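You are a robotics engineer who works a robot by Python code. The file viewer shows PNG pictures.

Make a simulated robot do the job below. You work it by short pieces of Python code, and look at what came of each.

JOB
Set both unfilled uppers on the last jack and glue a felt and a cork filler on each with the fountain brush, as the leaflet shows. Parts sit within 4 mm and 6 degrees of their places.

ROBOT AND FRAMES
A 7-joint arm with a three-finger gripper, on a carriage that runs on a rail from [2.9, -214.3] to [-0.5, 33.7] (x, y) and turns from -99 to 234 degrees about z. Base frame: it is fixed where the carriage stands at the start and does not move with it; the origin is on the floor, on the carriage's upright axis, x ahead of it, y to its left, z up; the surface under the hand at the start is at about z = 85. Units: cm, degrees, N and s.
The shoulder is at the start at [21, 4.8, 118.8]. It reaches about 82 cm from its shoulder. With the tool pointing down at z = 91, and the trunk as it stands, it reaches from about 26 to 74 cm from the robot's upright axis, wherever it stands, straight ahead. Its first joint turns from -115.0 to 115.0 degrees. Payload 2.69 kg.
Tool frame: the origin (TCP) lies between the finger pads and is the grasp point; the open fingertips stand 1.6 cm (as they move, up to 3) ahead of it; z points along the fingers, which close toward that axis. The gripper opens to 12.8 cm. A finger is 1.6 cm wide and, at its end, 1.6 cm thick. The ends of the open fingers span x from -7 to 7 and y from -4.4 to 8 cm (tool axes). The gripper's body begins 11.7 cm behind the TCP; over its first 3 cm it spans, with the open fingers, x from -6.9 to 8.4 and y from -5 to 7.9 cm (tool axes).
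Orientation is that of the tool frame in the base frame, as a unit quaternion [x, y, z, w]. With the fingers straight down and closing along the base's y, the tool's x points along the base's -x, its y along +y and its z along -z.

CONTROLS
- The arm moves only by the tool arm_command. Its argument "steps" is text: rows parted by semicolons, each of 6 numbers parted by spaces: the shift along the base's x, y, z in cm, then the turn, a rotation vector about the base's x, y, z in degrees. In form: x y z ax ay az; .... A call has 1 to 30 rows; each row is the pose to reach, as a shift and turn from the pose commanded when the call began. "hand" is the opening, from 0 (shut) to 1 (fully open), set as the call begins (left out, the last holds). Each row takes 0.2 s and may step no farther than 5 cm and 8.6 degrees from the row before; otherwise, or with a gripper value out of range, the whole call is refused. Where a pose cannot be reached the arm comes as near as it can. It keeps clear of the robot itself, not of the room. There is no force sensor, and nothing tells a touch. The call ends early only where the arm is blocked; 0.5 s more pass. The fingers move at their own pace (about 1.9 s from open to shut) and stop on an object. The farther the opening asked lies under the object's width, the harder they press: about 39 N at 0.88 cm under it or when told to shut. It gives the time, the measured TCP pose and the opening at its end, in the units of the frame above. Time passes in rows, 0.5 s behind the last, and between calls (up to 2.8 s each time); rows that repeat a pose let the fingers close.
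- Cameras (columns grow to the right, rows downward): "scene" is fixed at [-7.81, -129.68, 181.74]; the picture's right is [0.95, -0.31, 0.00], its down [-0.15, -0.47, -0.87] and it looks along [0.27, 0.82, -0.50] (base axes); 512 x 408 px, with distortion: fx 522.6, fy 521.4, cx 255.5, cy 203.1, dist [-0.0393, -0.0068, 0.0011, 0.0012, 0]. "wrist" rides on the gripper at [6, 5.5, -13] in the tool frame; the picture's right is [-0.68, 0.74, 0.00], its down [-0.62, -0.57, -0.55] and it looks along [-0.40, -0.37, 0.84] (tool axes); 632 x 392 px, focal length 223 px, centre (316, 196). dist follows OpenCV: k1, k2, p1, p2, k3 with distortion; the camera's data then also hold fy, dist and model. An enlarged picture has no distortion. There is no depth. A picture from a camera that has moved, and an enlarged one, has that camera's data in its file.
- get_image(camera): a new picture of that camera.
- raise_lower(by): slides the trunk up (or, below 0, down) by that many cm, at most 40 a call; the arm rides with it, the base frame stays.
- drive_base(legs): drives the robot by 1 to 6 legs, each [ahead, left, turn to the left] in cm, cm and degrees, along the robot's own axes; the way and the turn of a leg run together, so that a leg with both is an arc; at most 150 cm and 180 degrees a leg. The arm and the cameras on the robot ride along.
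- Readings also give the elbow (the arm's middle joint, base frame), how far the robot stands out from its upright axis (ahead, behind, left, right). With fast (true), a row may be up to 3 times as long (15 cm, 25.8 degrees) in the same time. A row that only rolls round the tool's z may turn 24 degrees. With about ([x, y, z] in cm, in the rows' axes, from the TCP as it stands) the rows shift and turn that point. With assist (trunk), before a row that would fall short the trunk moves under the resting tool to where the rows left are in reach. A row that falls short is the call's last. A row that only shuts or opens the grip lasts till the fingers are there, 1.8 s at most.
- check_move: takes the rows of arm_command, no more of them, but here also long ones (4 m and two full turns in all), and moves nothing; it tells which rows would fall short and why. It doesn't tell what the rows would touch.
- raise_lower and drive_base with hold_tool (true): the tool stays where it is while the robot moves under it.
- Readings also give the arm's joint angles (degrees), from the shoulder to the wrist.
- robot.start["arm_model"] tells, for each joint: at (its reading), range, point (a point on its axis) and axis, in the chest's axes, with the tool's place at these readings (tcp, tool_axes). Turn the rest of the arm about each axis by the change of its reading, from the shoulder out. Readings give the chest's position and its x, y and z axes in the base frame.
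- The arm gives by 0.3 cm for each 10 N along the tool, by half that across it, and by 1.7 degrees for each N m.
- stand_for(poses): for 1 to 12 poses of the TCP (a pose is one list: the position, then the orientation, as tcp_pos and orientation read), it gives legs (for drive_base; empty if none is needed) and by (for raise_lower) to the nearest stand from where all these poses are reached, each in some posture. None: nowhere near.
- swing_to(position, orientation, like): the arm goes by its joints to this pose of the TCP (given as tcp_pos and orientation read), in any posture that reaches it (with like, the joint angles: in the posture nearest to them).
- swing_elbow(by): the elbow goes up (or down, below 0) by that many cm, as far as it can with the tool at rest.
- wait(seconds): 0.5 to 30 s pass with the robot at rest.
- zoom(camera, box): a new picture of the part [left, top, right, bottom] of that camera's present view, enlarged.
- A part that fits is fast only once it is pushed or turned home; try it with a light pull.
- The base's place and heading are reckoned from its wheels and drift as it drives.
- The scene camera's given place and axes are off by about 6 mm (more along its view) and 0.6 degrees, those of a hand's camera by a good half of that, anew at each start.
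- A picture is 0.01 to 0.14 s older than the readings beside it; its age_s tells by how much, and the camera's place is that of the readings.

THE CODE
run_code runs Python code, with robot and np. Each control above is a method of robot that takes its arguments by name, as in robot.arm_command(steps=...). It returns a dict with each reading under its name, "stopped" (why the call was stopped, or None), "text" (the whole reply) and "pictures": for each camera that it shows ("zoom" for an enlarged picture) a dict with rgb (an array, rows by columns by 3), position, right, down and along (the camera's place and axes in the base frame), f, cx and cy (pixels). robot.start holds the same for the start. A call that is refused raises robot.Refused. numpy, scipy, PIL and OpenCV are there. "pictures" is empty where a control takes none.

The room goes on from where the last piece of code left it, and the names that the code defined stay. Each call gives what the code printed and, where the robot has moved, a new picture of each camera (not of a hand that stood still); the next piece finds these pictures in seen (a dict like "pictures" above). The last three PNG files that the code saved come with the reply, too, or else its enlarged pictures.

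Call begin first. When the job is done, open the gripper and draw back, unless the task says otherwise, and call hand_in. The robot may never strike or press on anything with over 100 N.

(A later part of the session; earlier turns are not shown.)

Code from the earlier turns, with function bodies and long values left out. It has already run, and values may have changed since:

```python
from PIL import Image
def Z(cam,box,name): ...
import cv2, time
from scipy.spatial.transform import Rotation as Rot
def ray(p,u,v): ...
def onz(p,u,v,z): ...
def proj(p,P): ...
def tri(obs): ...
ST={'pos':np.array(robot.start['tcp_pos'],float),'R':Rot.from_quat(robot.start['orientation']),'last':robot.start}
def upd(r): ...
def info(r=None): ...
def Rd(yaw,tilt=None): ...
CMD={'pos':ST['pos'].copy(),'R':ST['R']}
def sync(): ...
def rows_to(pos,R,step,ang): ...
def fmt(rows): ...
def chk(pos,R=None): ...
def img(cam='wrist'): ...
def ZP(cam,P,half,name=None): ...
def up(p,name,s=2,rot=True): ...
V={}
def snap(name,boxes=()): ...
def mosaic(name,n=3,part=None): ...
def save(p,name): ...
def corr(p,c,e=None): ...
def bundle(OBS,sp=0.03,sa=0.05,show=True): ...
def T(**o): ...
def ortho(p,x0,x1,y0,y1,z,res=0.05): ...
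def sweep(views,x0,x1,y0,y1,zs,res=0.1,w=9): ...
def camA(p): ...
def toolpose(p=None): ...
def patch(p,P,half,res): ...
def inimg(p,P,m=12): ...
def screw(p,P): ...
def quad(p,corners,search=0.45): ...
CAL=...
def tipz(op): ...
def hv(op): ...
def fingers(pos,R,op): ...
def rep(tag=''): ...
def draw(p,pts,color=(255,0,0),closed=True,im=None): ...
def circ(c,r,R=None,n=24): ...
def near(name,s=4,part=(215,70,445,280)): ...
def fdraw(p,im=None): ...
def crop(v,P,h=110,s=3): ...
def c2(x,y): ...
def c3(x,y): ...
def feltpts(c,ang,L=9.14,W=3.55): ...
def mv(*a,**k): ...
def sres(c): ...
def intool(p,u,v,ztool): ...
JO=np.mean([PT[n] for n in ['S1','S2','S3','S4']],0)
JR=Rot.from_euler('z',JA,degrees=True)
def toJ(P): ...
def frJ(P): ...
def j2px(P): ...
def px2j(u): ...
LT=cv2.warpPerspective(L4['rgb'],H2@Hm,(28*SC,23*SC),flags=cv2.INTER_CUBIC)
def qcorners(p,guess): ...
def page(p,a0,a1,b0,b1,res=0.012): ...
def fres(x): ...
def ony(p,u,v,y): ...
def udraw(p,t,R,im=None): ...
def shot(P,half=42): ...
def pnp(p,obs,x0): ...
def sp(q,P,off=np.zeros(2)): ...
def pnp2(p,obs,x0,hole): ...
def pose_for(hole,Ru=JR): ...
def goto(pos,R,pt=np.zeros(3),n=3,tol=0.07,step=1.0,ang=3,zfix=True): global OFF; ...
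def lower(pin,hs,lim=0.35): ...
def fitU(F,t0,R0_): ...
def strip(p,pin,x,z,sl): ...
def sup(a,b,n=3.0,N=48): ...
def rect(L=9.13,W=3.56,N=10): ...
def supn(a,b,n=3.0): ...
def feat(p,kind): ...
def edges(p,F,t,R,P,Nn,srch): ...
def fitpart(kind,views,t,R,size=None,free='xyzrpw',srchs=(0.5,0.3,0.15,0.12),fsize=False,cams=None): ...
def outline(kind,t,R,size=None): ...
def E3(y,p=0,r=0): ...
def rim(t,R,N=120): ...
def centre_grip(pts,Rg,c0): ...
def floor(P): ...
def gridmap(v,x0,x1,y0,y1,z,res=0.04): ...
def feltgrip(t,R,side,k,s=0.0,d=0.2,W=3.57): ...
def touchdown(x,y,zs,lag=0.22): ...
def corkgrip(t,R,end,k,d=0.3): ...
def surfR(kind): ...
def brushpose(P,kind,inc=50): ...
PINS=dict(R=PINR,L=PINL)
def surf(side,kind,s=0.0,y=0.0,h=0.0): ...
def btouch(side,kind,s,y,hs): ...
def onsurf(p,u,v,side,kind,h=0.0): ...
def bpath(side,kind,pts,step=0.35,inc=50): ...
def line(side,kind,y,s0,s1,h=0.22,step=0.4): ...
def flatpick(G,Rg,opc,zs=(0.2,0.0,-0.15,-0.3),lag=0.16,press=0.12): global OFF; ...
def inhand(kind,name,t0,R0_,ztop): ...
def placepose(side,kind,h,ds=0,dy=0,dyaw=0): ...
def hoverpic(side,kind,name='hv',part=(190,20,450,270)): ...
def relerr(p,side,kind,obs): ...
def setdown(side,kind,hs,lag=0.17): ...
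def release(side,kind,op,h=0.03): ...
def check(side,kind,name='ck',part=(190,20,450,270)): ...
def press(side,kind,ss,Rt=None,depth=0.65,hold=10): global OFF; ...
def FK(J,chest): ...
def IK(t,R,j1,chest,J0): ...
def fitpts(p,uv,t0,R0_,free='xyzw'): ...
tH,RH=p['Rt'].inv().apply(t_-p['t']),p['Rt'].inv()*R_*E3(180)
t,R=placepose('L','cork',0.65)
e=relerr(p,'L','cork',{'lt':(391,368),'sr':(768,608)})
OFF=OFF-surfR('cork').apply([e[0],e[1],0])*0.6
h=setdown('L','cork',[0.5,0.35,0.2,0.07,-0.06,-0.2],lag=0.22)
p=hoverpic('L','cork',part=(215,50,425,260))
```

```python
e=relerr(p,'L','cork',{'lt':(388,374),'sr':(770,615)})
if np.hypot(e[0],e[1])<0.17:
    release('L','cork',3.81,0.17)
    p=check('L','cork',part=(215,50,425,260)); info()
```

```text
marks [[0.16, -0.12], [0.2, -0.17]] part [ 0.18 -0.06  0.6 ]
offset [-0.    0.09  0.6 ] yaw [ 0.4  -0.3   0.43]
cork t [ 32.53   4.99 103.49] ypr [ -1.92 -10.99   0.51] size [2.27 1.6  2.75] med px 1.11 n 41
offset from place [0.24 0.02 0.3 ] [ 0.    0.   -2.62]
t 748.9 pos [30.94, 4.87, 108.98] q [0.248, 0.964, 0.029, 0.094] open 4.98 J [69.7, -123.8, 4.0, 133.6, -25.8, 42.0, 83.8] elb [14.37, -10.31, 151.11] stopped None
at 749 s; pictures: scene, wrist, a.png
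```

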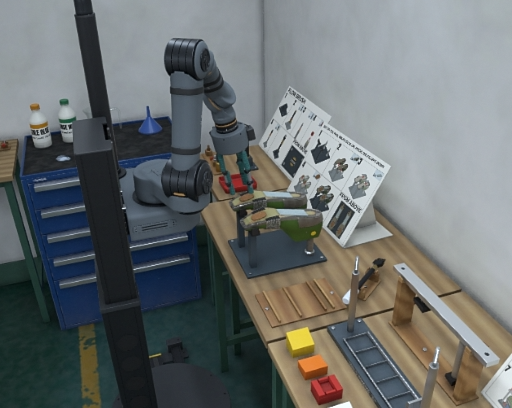

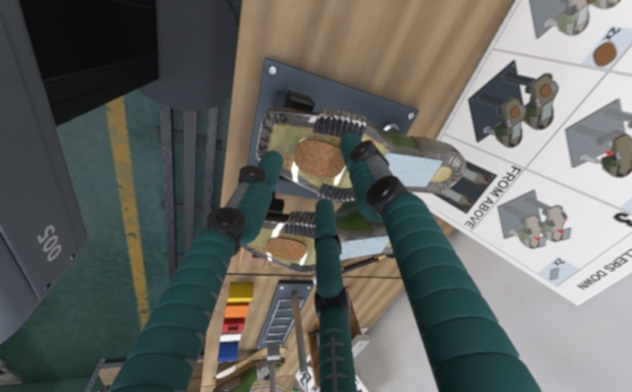

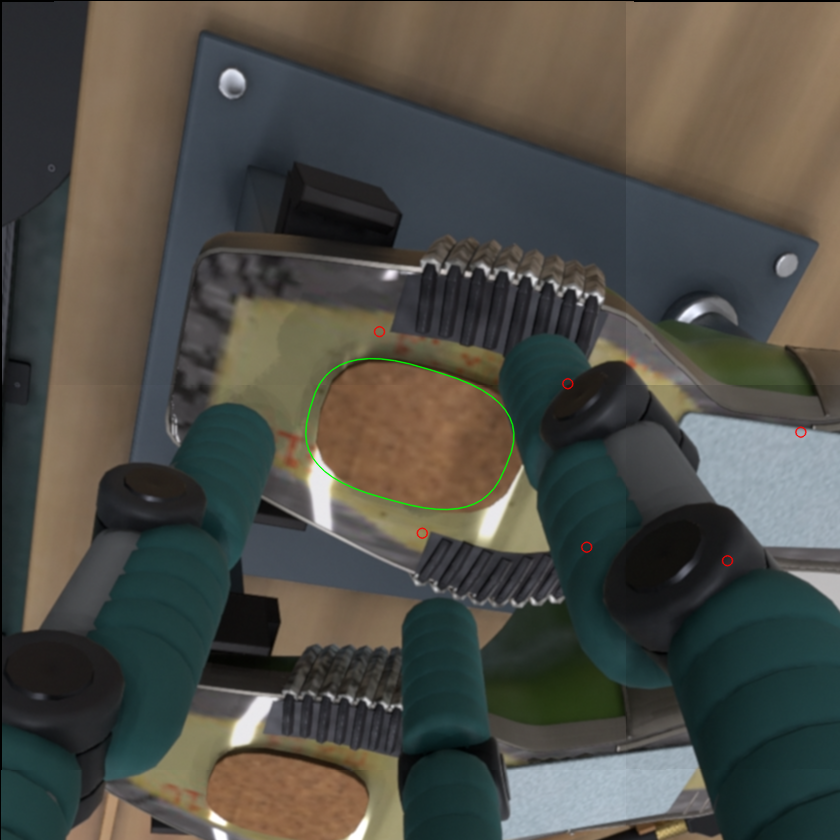

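```python
e=relerr(p,'L','cork',{'lt':(391,331),'rt':(431,532)})
p=near('ck7',6,(275,115,361,200))
for fr in ('xyw','xyzw','xyzrpw'):
    t_,R_,_=fitpart('cork',['ck7'],surf('L','cork',0.24,0,0.3),surfR('cork'),free=fr,srchs=(0.25,0.12,0.1))
    print(fr,surfR('cork').inv().apply(t_-surf('L','cork')),(surfR('cork').inv()*R_).as_rotvec(degrees=True))
    if fr=='xyzw': im=draw(p,outline('cork',t_,R_))
Image.fromarray(np.hstack([p['rgb'],im])).resize((1548,765),Image.LANCZOS).save('a.png')
```

```text
marks [[0.24, 0.08], [0.2, 0.08]] part [0.19 0.19 3.34]
offset [-0.03  0.1   3.34] yaw [ 0.51 -0.33  0.55]
cork t [ 32.52   4.99 103.49] ypr [ -2.64 -10.98   0.65] size [2.27 1.6  2.75] med px 1.24 n 37
xyw [0.23 0.02 0.3 ] [ 0.   -0.   -3.33]
cork t [ 32.41   5.18 103.9 ] ypr [  0.9  -11.    -0.03] size [2.27 1.6  2.75] med px 0.70 n 45
xyzw [0.21 0.22 0.72] [0.   0.   0.15]
cork t [ 32.47   5.1  103.71] ypr [  1.79 -12.53  -2.29] size [2.27 1.6  2.75] med px 0.42 n 45
xyzrpw [0.23 0.14 0.53] [-2.08 -1.55  0.99]
at 749 s; pictures: a.png
```

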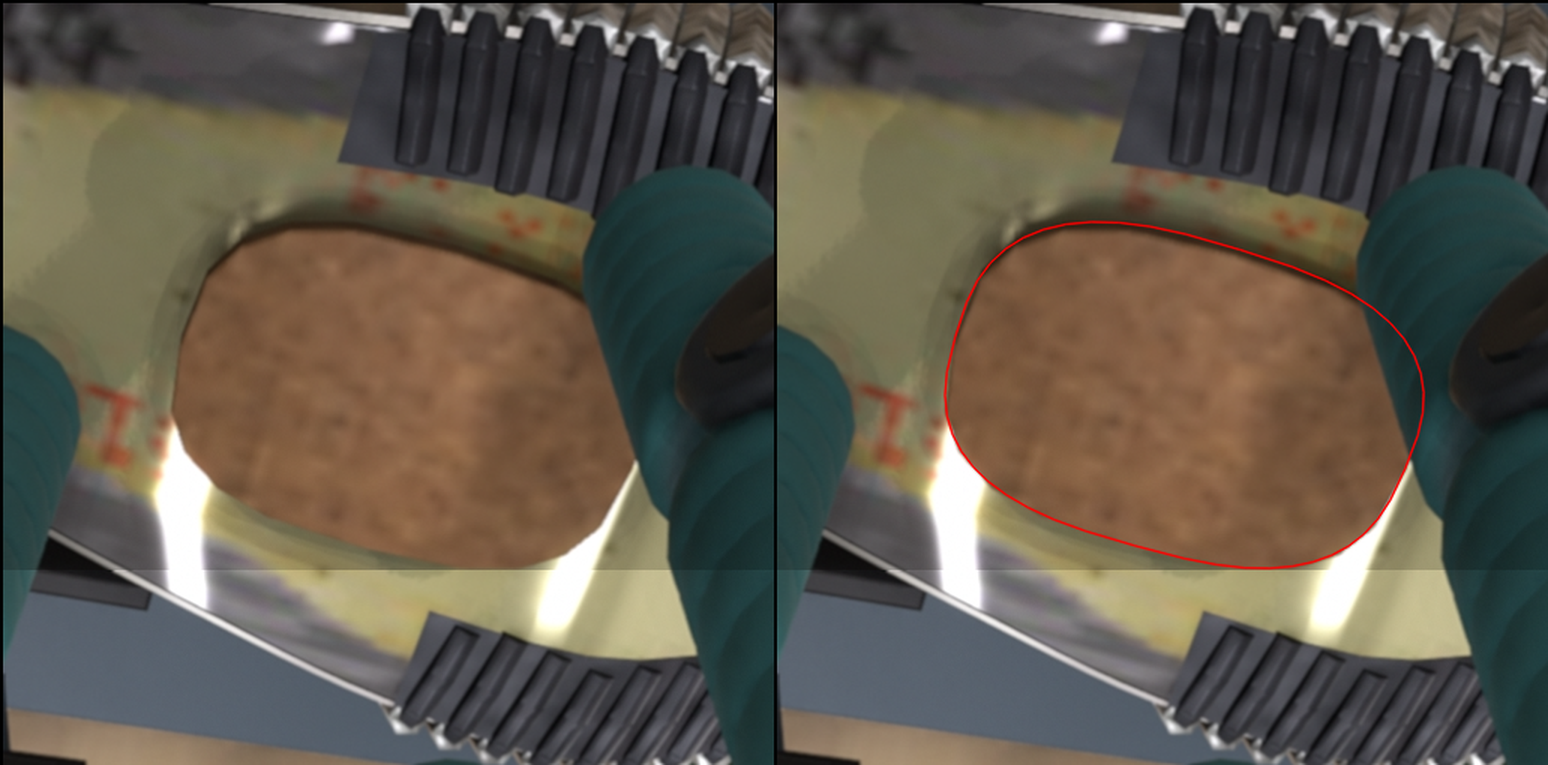

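```python
press('L','cork',[0.2],depth=0.58,hold=15)
mv(hand=hv(7.5),hold=2,quiet=True)
p=check('L','cork',part=(215,50,425,260)); info()
```

```text
at [ 32.42   4.88 104.47] want [ 32.29   4.96 104.51] rot [ 0.47 -0.35 -0.02] OFF [ 0.03 -0.12  0.2 ] J [70.3, -122.3, 8.1, 134.1, -25.9, 36.7, 85.6]
press s 0.2 tips at [ 0.29 -0.05  0.33] give 0.56 open 0.26
cork t [ 32.43   4.95 103.47] ypr [ -0.63 -11.     0.26] size [2.27 1.6  2.75] med px 1.27 n 45
offset from place [ 0.14 -0.02  0.3 ] [-0.   -0.   -1.35]
t 760.1 pos [31.22, 4.77, 109.73] q [0.25, 0.963, 0.029, 0.093] open 7.52 J [68.5, -122.3, 2.8, 132.9, -25.8, 44.2, 82.3] elb [14.59, -10.52, 151.43] stopped None
at 760 s; pictures: scene, wrist, a.png
```

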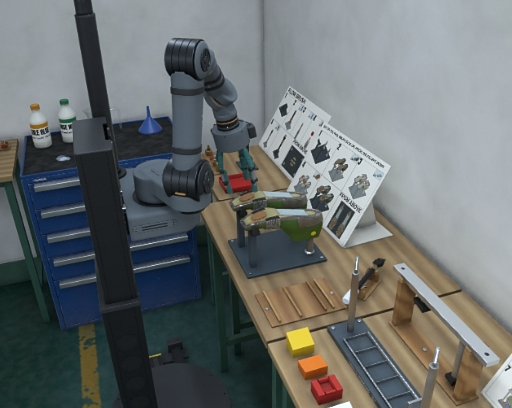

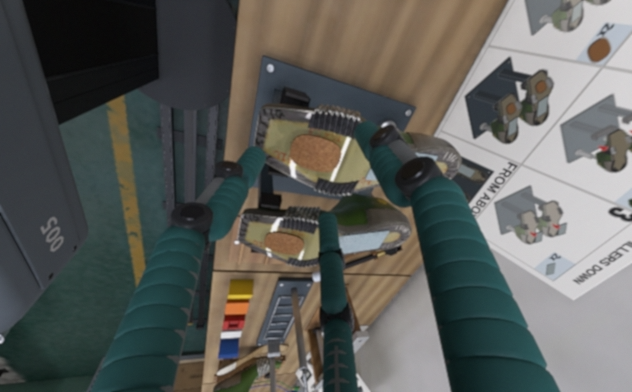

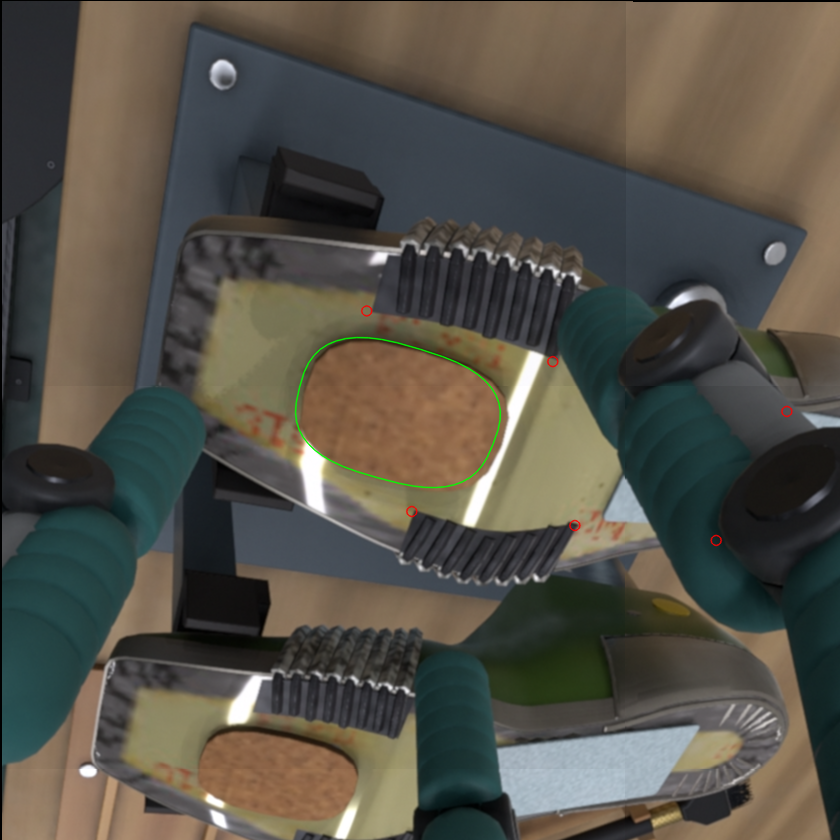

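```python
OFF=np.zeros(3)
mv([35,4.5,113],Rd(-40,[0,-5,0]),step=1.0,ang=2,quiet=True,hand=1.0)
chk([44,2,116],Rd(-60)); mv([44,2,116],Rd(-60),step=1.5,ang=3,quiet=True); info()
print(list(V.keys()))
q=robot.zoom(camera='scene',box=[255,80,405,255])['pictures']['zoom']; save(q,'b.png')
```

```text
every row is in reach
t 763.8 pos [44.04, 1.93, 115.76] q [0.498, 0.867, 0.004, 0.0] open 12.81 J [58.1, -85.2, 14.3, 99.2, -21.9, 78.0, 64.8] elb [23.92, -8.64, 149.72] stopped None
['j1_lo', 'j1', 'j4_lo', 'j4', 'j2_lo', 'j2', 'j3_lo', 'j3', 'u0_lo', 'u0', 'u1_lo', 'u1', 'u2_lo', 'u2', 'f1.00', 'f0.70', 'f0.50', 'f0.30', 'f0.15', 'f0.00', 'r1_lo', 'r1', 'r2_lo', 'r2', 'r3_lo', 'r3', 'c0_lo', 'c0', 'c1_lo', 'c1', 'c2_lo', 'c2', 'c3_lo', 'c3', 'c4_lo', 'c4', 'c5_lo', 'c5', 'c6_lo', 'c6', 'c7_lo', 'c7', 'c8_lo', 'c8', 'c9_lo', 'c9', 'g1_lo', 'g1', 'g2_lo', 'g2', 'g3_lo', 'g3', 'r4_lo', 'r4', 'L4', 'a1_lo', 'a1', 'a2_lo', 'a2', 'a3_lo', 'a3', 'a4_lo', 'a4', 'ga0_lo', 'ga0', 'ga1_lo', 'ga1', 'ga2_lo', 'ga2', 'ga3_lo', 'ga3', 'ga4_lo', 'ga4', 'ga5_lo', 'ga5', 'pa_lo', 'pa', 'b1_lo', 'b1', 'b3_lo', 'b3', 'b4_lo', 'b4', 'gb0_lo', 'gb0', 'gb3_lo', 'gb3', 'k1_lo', 'k1', 'k2_lo', 'k2', 'k4_lo', 'k4', 'k3_lo', 'k3', 's1_lo', 's1', 's2_lo', 's2', 's3_lo', 's3', 'm1_lo', 'm1', 'm2_lo', 'm2', 'n1_lo', 'n1', 'n2_lo', 'n2', 'm3_lo', 'm3', 'm4_lo', 'm4', 'sc', 'br0_lo', 'br0', 'br1_lo', 'br1', 'br2_lo', 'br2', 'br3_lo', 'br3', 'br4_lo', 'br4', 'br5_lo', 'br5', 'br6_lo', 'br6', 'br7_lo', 'br7', 'h1_lo', 'h1', 'hv_lo', 'hv', 'ck_lo', 'ck', 'f1a_lo', 'f1a', 'f1b_lo', 'f1b', 'f1c_lo', 'f1c', 'f1h_lo', 'f1h', 'dryR_lo', 'dryR', 'k2a_lo', 'k2a', 'k2b_lo', 'k2b', 'k2c_lo', 'k2c', 'k2h_lo', 'k2h', 'k2i_lo', 'k2i', 'ck6_lo', 'ck6', 'k1a_lo', 'k1a', 'k1b_lo', 'k1b', 'k1h_lo', 'k1h', 'k1i_lo', 'k1i', 'k1j_lo',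 'k1j', 'ck7_lo', 'ck7']
at 764 s; pictures: scene, wrist, b.png
```

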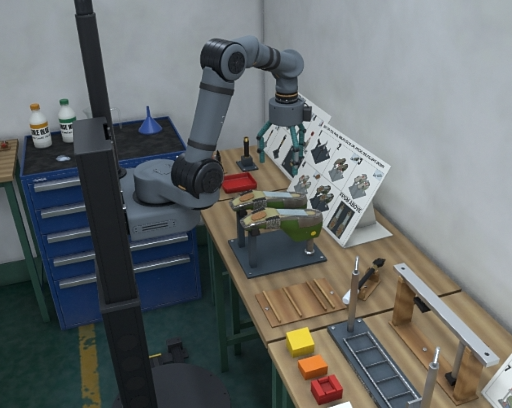

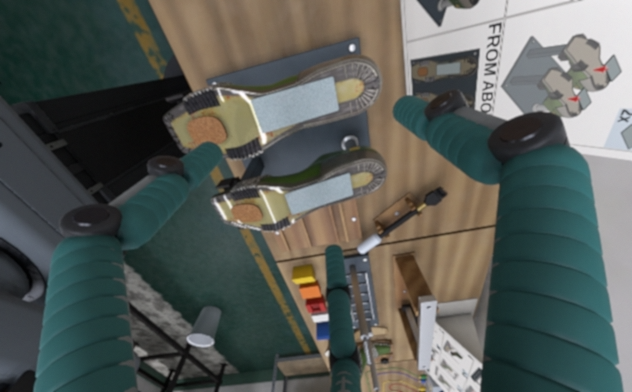

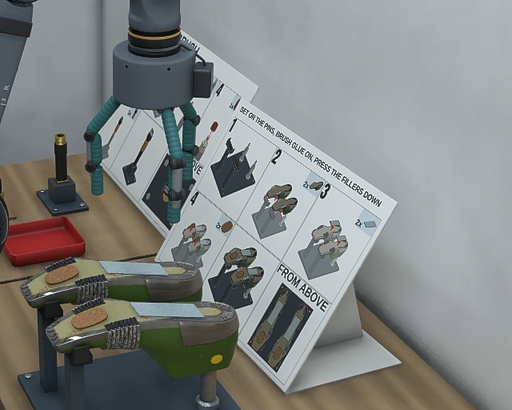

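```python
mv([40,0.0,114],Rd(-50),step=1.5,ang=3,quiet=True)
pL=near('finL',4,(150,20,480,200))
mv([40,-11.6,114],Rd(-50),step=1.5,ang=3,quiet=True); info()
pR=near('finR',4,(150,20,480,200))
save(np.vstack([pL['rgb'],pR['rgb']]),'a.png')
print(V['L4']['rgb'].shape); up(V['L4'],'b.png',1,False)
```

```text
t 767.4 pos [39.97, -11.71, 113.95] q [0.422, 0.907, 0.001, 0.0] open 12.81 J [73.0, -79.5, 8.4, 112.4, -19.0, 69.4, 37.1] elb [18.38, -13.89, 150.74] stopped None
(392, 632, 3)
at 767 s; pictures: scene, wrist, a.png, b.png
```

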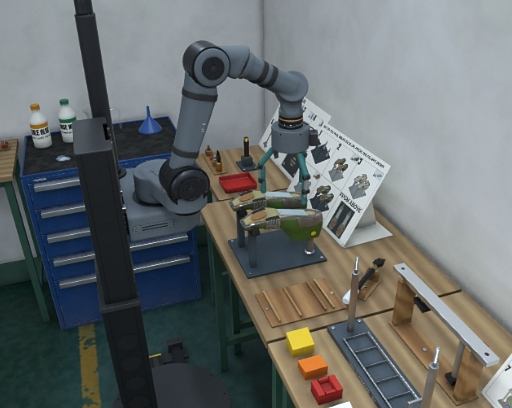

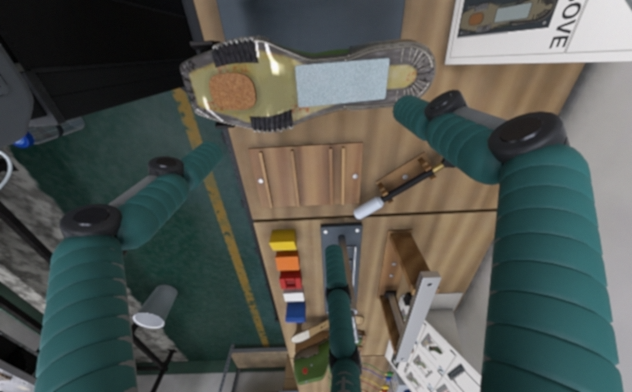

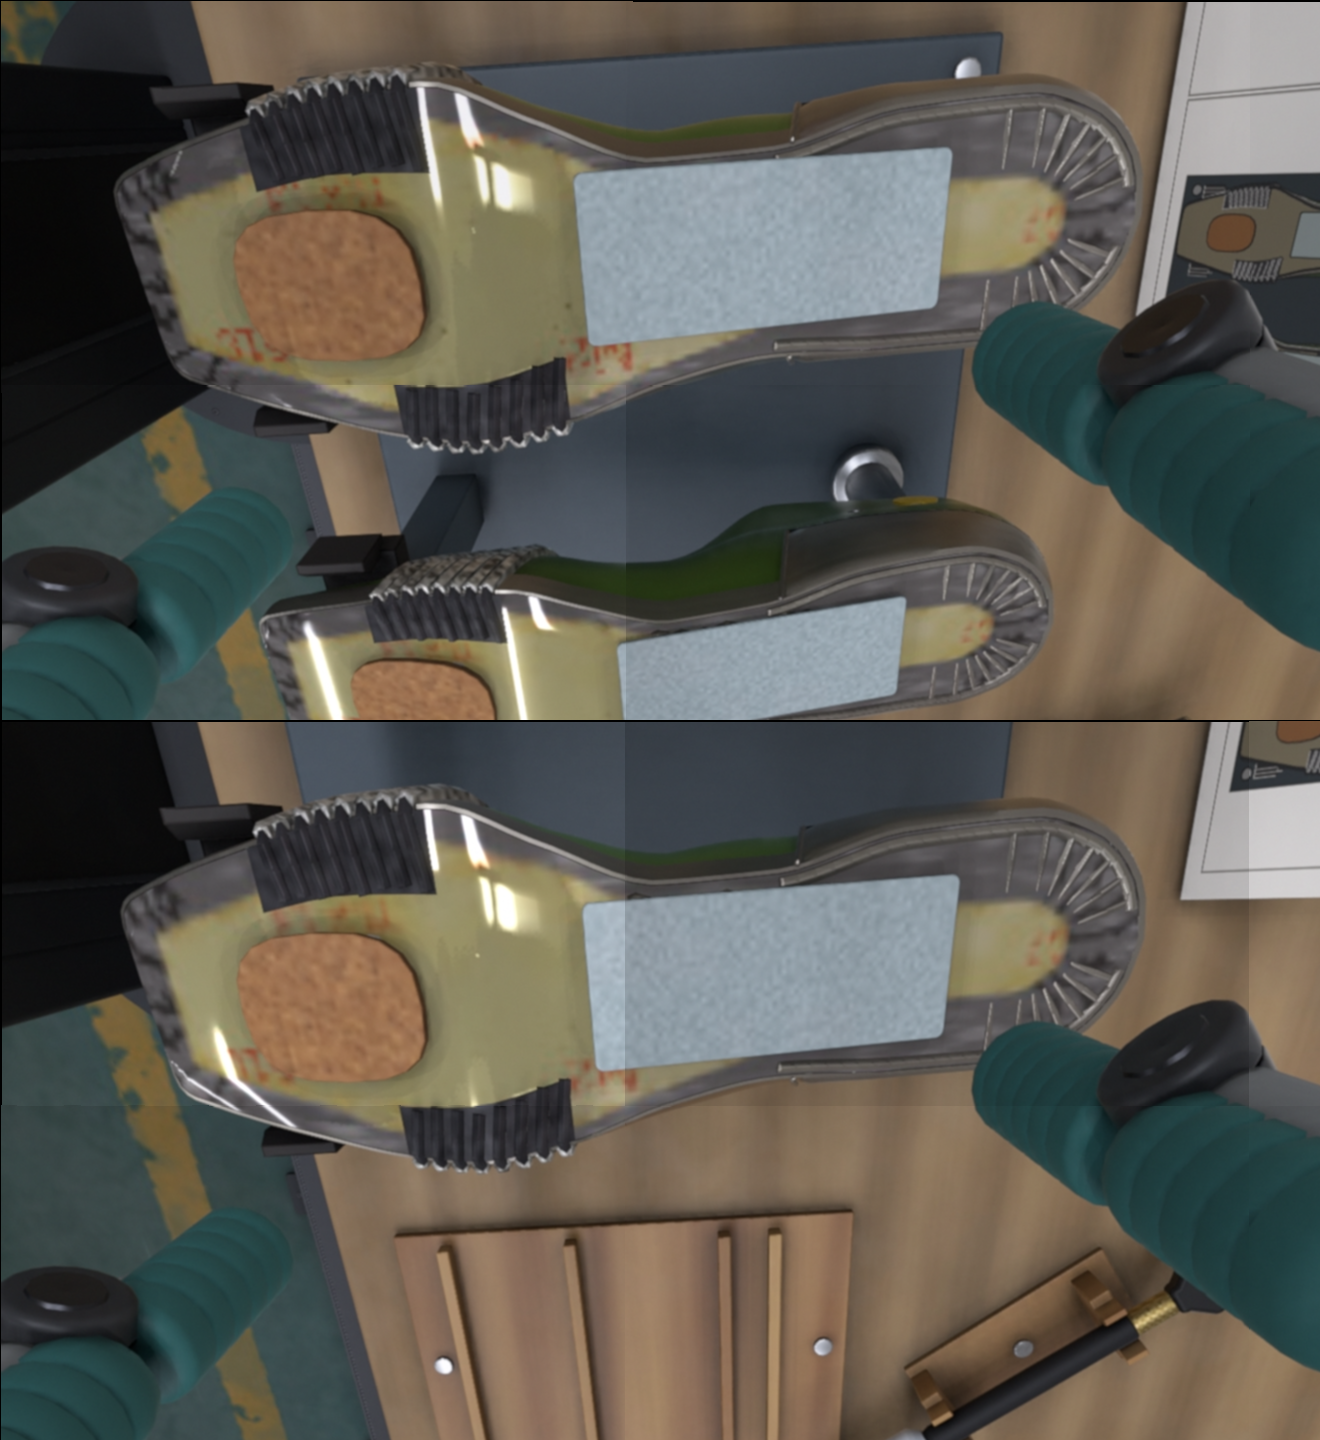

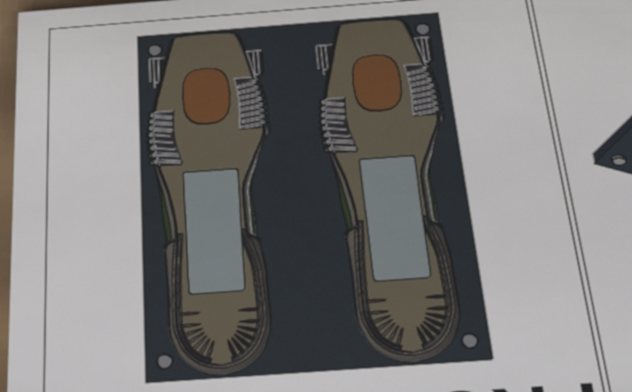

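```python
def topview(p,side,shift=np.zeros(3)):
    U,W=np.meshgrid(np.arange(1120),np.arange(920)); Pj=px2j(np.stack([U,W],-1))
    pin=toJ(PINS[side]); x=Pj[...,0]-pin[0]
    z=92.2+np.interp(x,[-22,-16.62,-14.2,-12,-10.7,-6.24,-1.8,2,4],[10.2,11.25,11.7,11.5,11.27,10.2,9.13,8.4,8.4])
    P=JR.apply(np.stack([Pj[...,0],Pj[...,1],0*z],-1).reshape(-1,3)).reshape(920,1120,3)+JO; P[...,2]=z
    uv=proj(corr(p,CAL),P+shift).astype(np.float32); return cv2.remap(p['rgb'],uv[...,0],uv[...,1],cv2.INTER_LINEAR)
TL,TR=topview(pL,'L'),topview(pR,'R')
T=np.vstack([TL[:460],TR[460:]])
g=cv2.cvtColor(LT,cv2.COLOR_RGB2GRAY); E=cv2.Canny(cv2.GaussianBlur(g,(0,0),2),8,22)>0
O=T.copy(); O[E]=(255,0,0)
save(O,'a.png'); save(LT,'b.png')
```

```text
at 767 s; pictures: a.png, b.png
```

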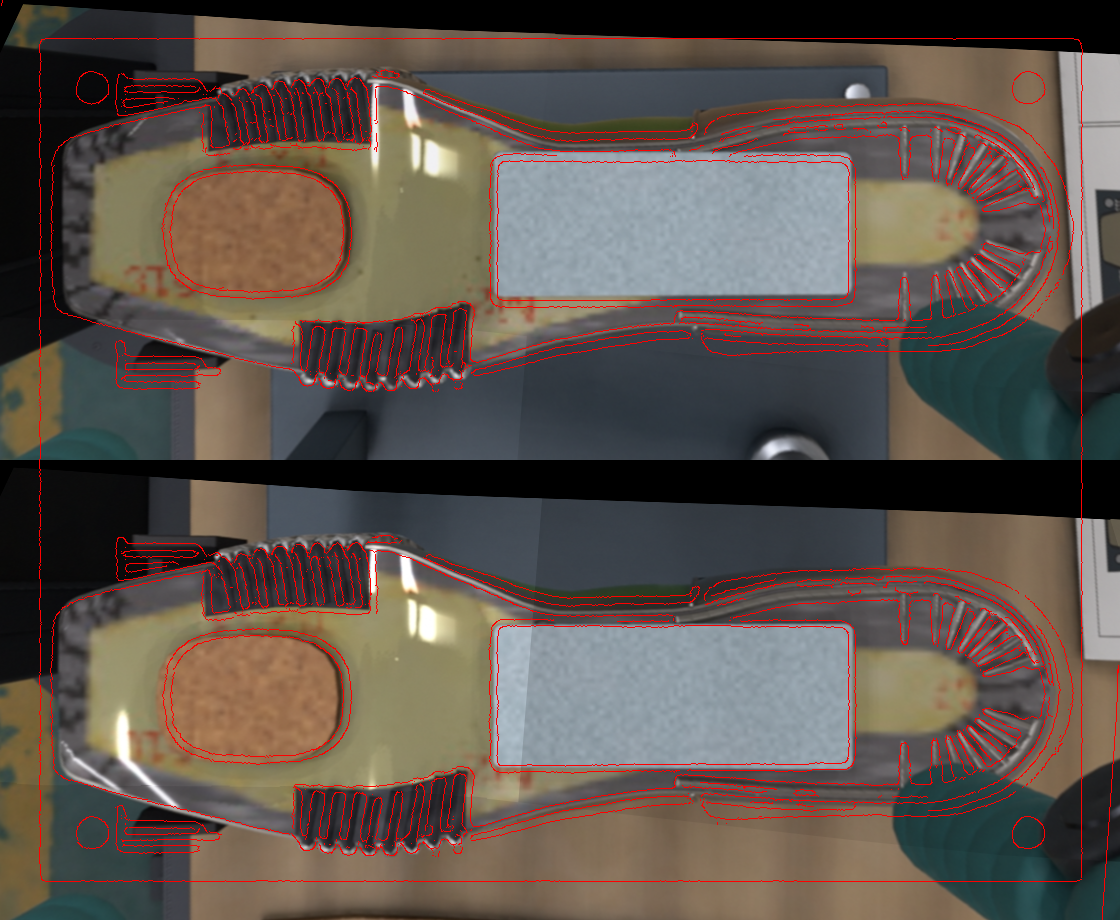

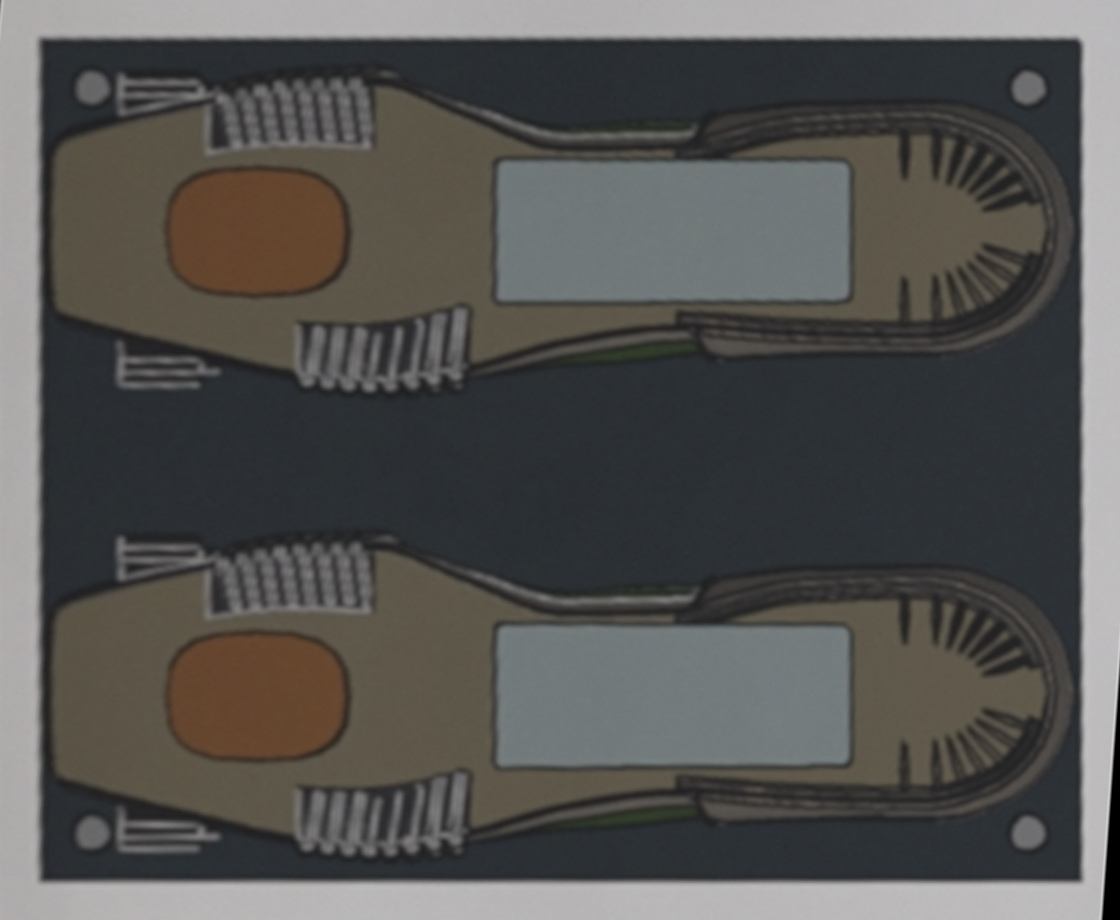

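```python
OPT=5.0
def trypose(side,kind,gap,h):
    """one fingertip on the bare insole between the fillers, 'gap' from the filler's end"""
    if kind=='cork': Rt=surfR(kind)*Rd(-30); s=2.3+0.8+gap; d=-1
    else: Rt=surfR(kind)*Rd(-90); s=-(4.57+0.8+gap); d=1
    F=fingers(np.zeros(3),Rot.identity(),OPT); f=F[np.argmax(d*Rt.apply(F)[:,0])]
    return surf(side,kind,s,0,h)-Rt.apply(f),Rt,f
def tryapproach(side,kind):
    global OFF
    OFF=np.zeros(3); t,Rt,f=trypose(side,kind,0.45,4.0)
    mv([CMD['pos'][0],CMD['pos'][1],max(CMD['pos'][2],111)],hand=hv(OPT),step=1.5,quiet=True)
    chk([t[0],t[1],max(t[2],111)],Rt); mv([t[0],t[1],max(t[2],111)],Rt,step=1.2,ang=3,quiet=True)
    t,Rt,f=trypose(side,kind,0.45,0.8); goto(t,Rt,f,step=0.8,n=2)
    for h in (0.45,0.25,0.1,-0.03,-0.15,-0.28):
        t,Rt,f=trypose(side,kind,0.45,h); mv(t+OFF,Rt,step=0.25,quiet=True); tt,RR=toolpose()
        e=surfR(kind).inv().apply(tt+RR.apply(f)-surf(side,kind)); print('h',h,'tip',e)
        if e[2]-h>0.17: break
    return h,e[2]
def planeview(pc,rgb,side,kind,s0,s1,res=0.0125):
    S,Y=np.meshgrid(np.arange(s0,s1,res),np.arange(4,-4,-res)); th=0.3 if kind=='cork' else 0.2
    P=surf(side,kind)+surfR(kind).apply(np.stack([S,Y,0*S+th],-1).reshape(-1,3))
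    uv=proj(corr(pc,CAL),P).reshape(S.shape+(2,)).astype(np.float32); return cv2.remap(rgb,uv[...,0],uv[...,1],cv2.INTER_CUBIC)
h,hz=tryapproach('R','cork')
p=near('t0',4,(150,60,360,270)); save(p,'a.png'); save(planeview(p,p['rgb'],'R','cork',-5,6),'b.png')
```

```text
every row is in reach
at [ 35.93  -6.54 104.55] want [ 35.85  -6.65 104.61] rot [ 0.27 -0.    0.19] OFF [-0.06  0.    0.11] J [82.0, -101.3, 10.1, 128.7, -15.6, 35.7, 44.4]
h 0.45 tip [3.75 0.03 0.38]
h 0.25 tip [3.53 0.18 0.27]
h 0.1 tip [3.52 0.21 0.1 ]
h -0.03 tip [3.52 0.21 0.06]
h -0.15 tip [3.62 0.18 0.05]
at 776 s; pictures: scene, wrist, a.png, b.png
```

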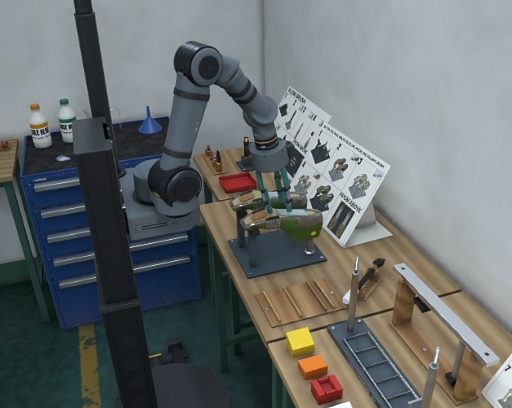

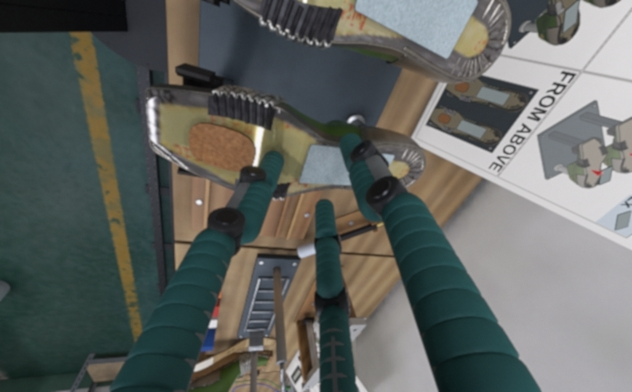

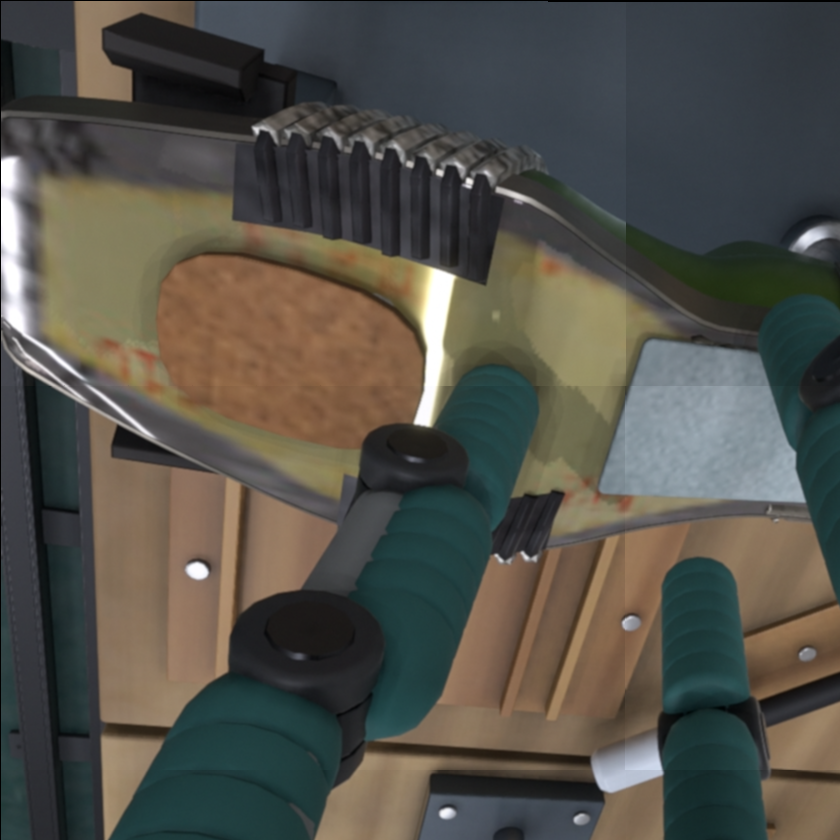

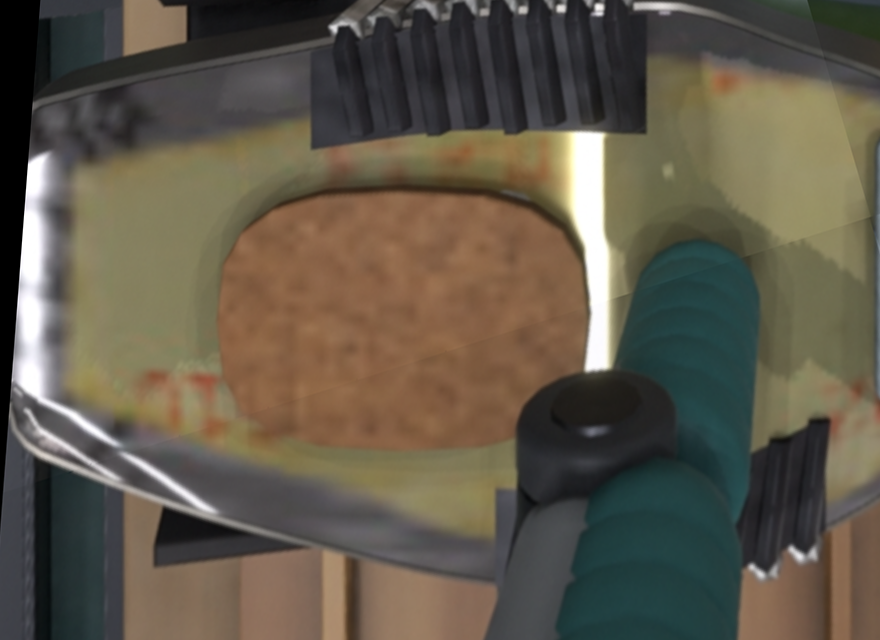

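```python
def shift(A,B,box,m=70):
    y0,y1,x0,x1=box; g=lambda I:(lambda f:cv2.GaussianBlur(f,(0,0),1.5)-cv2.GaussianBlur(f,(0,0),12))(cv2.cvtColor(I,cv2.COLOR_RGB2GRAY).astype(np.float32))
    a=g(A)[y0:y1,x0:x1]; b=cv2.copyMakeBorder(g(B),m,m,m,m,cv2.BORDER_CONSTANT)[y0+m-30:y1+m+30,x0:x1+2*m]
    r=cv2.matchTemplate(b,a,cv2.TM_CCOEFF_NORMED); j,i=np.unravel_index(r.argmax(),r.shape)
    return np.array([(i-m)*0.0125,-(j-30)*0.0125,r.max()])
def trypush(side,kind,part,srange,boxP,boxU,h,gap0):
    d=-1 if kind=='cork' else 1
    t,Rt,f=trypose(side,kind,0.45,h); mv(t+OFF,Rt,step=0.25,hold=1,quiet=True)
    p0=near('t0',4,part); A=planeview(p0,p0['rgb'],side,kind,*srange); ims=[A]
    for adv in np.arange(gap0-0.2,gap0+0.36,0.08):
        t,Rt,f=trypose(side,kind,0.45-adv,h); mv(t+OFF,Rt,step=0.1,hold=1,quiet=True)
        p=near('t1',4,part); B=planeview(p0,p['rgb'],side,kind,*srange)
        sp_,su=shift(A,B,boxP),shift(A,B,boxU); hand=-d*su[0]; rel=d*(sp_[0]-su[0])
        print('cmd %.2f hand %.2f (y %.2f) part moved %.3f (y %.3f) q %.2f %.2f open %.2f'%(adv,hand,su[1],rel,sp_[1]-su[1],sp_[2],su[2],ST['last']['opening']))
        if rel>0.06 or (adv-hand>0.15 and adv>gap0-0.05): break
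    t,Rt,f=trypose(side,kind,0.45,h); mv(t+OFF,Rt,step=0.2,hold=1,quiet=True)
    p=near('t2',4,part); C=planeview(p0,p['rgb'],side,kind,*srange); sp_,su=shift(A,C,boxP),shift(A,C,boxU); print('after: hand %.2f part moved %.3f'%(-d*su[0],d*(sp_[0]-su[0])))
    save(np.vstack([A,B]),'a.png')
    t,Rt,f=trypose(side,kind,0.45,3.0); mv(t+OFF,Rt,step=0.8,quiet=True)
trypush('R','cork',(150,60,360,270),(-5,6),(230,360,270,480),(45,150,300,540),0.12,0.5)
```

```text
cmd 0.30 hand 0.29 (y -0.05) part moved -0.000 (y 0.012) q 0.95 0.99 open 5.00
cmd 0.38 hand 0.48 (y 0.03) part moved -0.013 (y 0.000) q 0.98 0.96 open 5.00
cmd 0.46 hand 0.49 (y 0.03) part moved -0.012 (y 0.025) q 0.94 0.97 open 5.00
cmd 0.54 hand 0.60 (y 0.01) part moved -0.012 (y 0.013) q 0.96 0.95 open 5.00
cmd 0.62 hand 0.71 (y -0.03) part moved -0.025 (y 0.013) q 0.97 0.94 open 4.94
cmd 0.70 hand 0.86 (y 0.00) part moved -0.012 (y 0.013) q 0.97 0.92 open 5.01
cmd 0.78 hand 0.46 (y -0.08) part moved -0.412 (y 0.063) q 0.51 0.60 open 5.01
after: hand 0.14 part moved -0.000
at 784 s; pictures: scene, wrist, a.png
```

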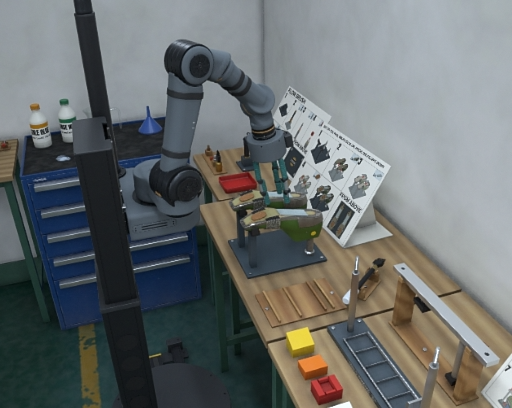

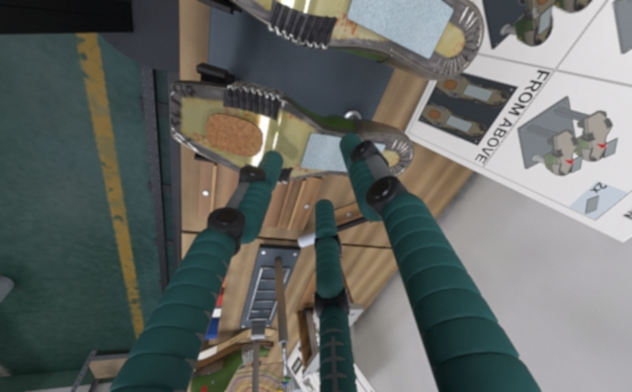

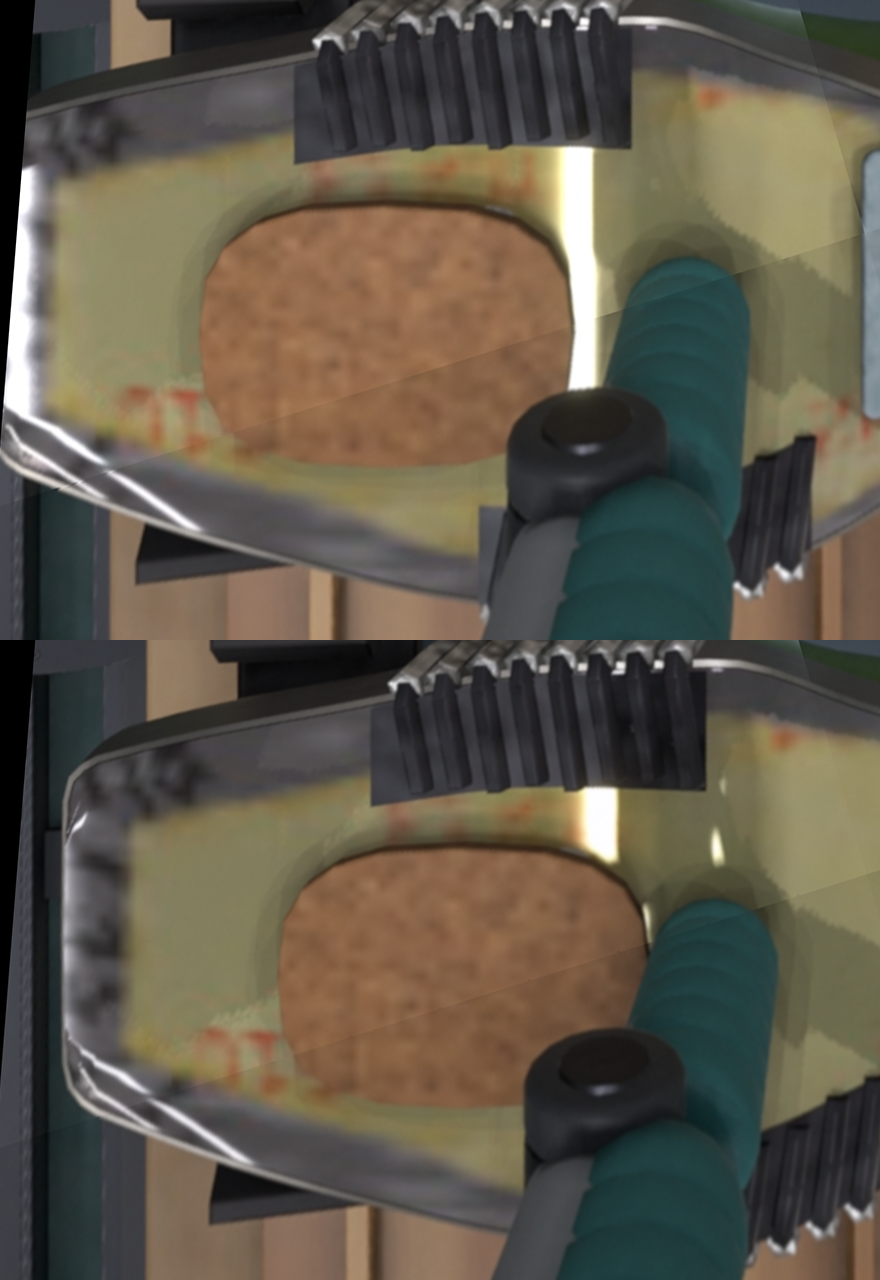

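```python
def trypush(side,kind,part,srange,boxP,boxU,boxF,h,gap0):
    d=-1 if kind=='cork' else 1
    t,Rt,f=trypose(side,kind,0.45,h); mv(t+OFF,Rt,step=0.25,hold=1,quiet=True)
    p0=near('t0',4,part); A=planeview(p0,p0['rgb'],side,kind,*srange)
    for adv in np.arange(gap0-0.2,gap0+0.36,0.08):
        t,Rt,f=trypose(side,kind,0.45-adv,h); mv(t+OFF,Rt,step=0.1,hold=1,quiet=True)
        p=near('t1',4,part); B=planeview(p0,p['rgb'],side,kind,*srange)
        sp_,su,sf=shift(A,B,boxP,100),shift(A,B,boxU,100),shift(A,B,boxF,40); hand=-d*su[0]; rel=d*(sp_[0]-su[0])
        print('cmd %.2f hand %.2f part moved %.3f (y %.3f) finger bend %.2f q %.2f %.2f %.2f'%(adv,hand,rel,sp_[1]-su[1],-d*sf[0],sp_[2],su[2],sf[2]))
        if rel>0.07 or -d*sf[0]>0.09: break
    t,Rt,f=trypose(side,kind,0.45,h); mv(t+OFF,Rt,step=0.2,hold=1,quiet=True)
    p=near('t2',4,part); C=planeview(p0,p['rgb'],side,kind,*srange); sp_,su=shift(A,C,boxP),shift(A,C,boxU); print('after: hand %.2f part moved %.3f'%(-d*su[0],d*(sp_[0]-su[0])))
    save(np.vstack([A,B]),'a.png')
    t,Rt,f=trypose(side,kind,0.45,3.0); mv(t+OFF,Rt,step=0.8,quiet=True)
h,hz=tryapproach('L','cork')
t,Rt,f=trypose('L','cork',0.45,h+0.27); mv(t+OFF,Rt,step=0.25,hold=1,quiet=True); rep()
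p=near('t0',4,(150,60,360,270)); save(planeview(p,p['rgb'],'L','cork',-5,6),'b.png'); hL=h+0.27
```

```text
every row is in reach
at [ 35.76   5.05 104.51] want [ 35.68   5.01 104.61] rot [ 0.31 -0.1   0.23] OFF [-0.03 -0.14 -0.02] J [69.1, -111.3, 13.9, 122.8, -23.0, 41.2, 70.2]
h 0.45 tip [ 3.4  -0.08  0.29]
h 0.25 tip [3.47 0.01 0.09]
h 0.1 tip [ 3.6  -0.03  0.09]
h -0.03 tip [3.4  0.09 0.12]
h -0.15 tip [3.39 0.09 0.11]
 cmd [ 38.46   4.91 107.48] is [ 38.34   5.1  107.49] err [-0.12  0.2   0.  ] rot [0.33 0.17 0.21] open 5.01
at 793 s; pictures: scene, wrist, b.png
```

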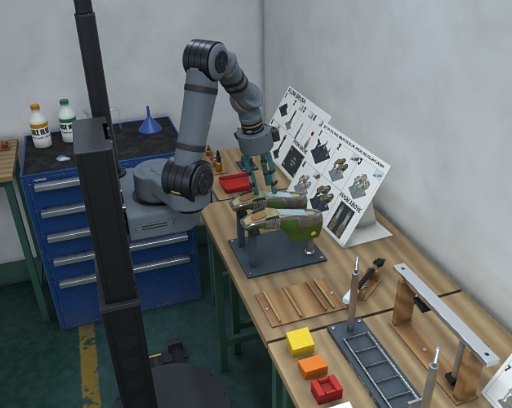

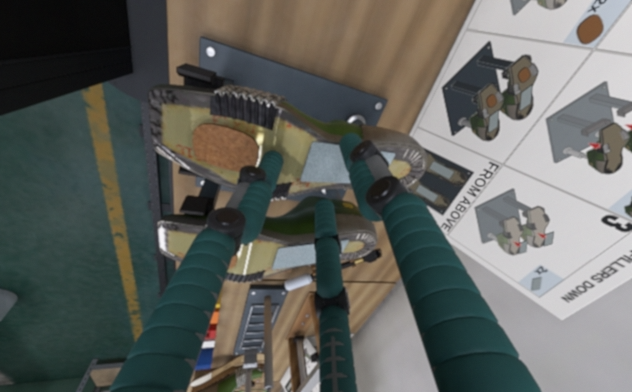

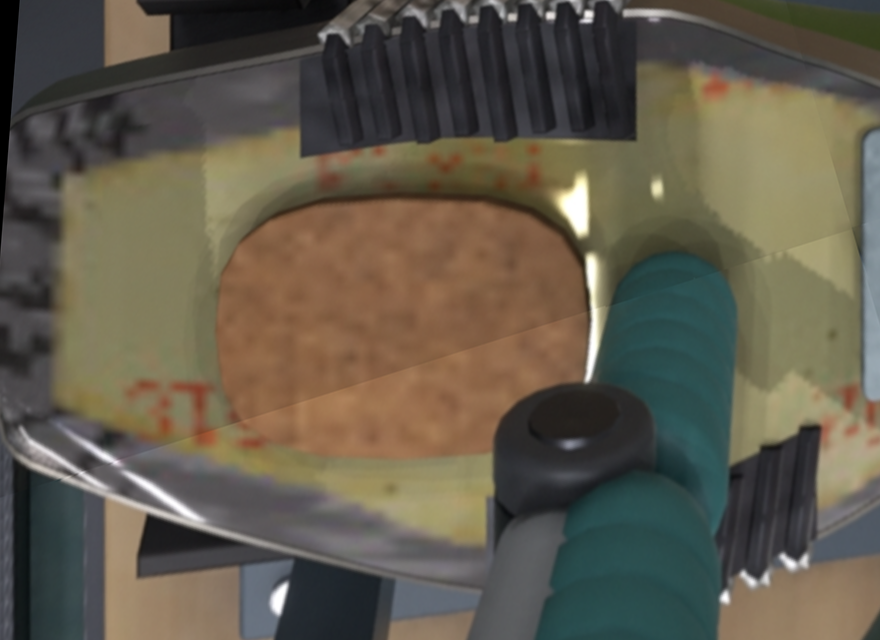

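```python
trypush('L','cork',(150,60,360,270),(-5,6),(230,360,270,470),(45,160,290,520),(245,320,655,750),0.31,0.3)
```

```text
cmd 0.10 hand -0.03 part moved -0.000 (y 0.000) finger bend -0.01 q 0.99 1.00 0.92
cmd 0.18 hand 0.09 part moved -0.000 (y 0.000) finger bend 0.01 q 0.99 0.99 0.92
cmd 0.26 hand 0.18 part moved -0.000 (y 0.000) finger bend 0.01 q 0.98 0.99 0.87
cmd 0.34 hand 0.23 part moved -0.000 (y 0.000) finger bend 0.05 q 0.98 0.99 0.87
cmd 0.42 hand 0.30 part moved -0.000 (y -0.012) finger bend 0.12 q 0.92 0.99 0.86
after: hand -0.03 part moved -0.000
at 798 s; pictures: scene, wrist, a.png
```

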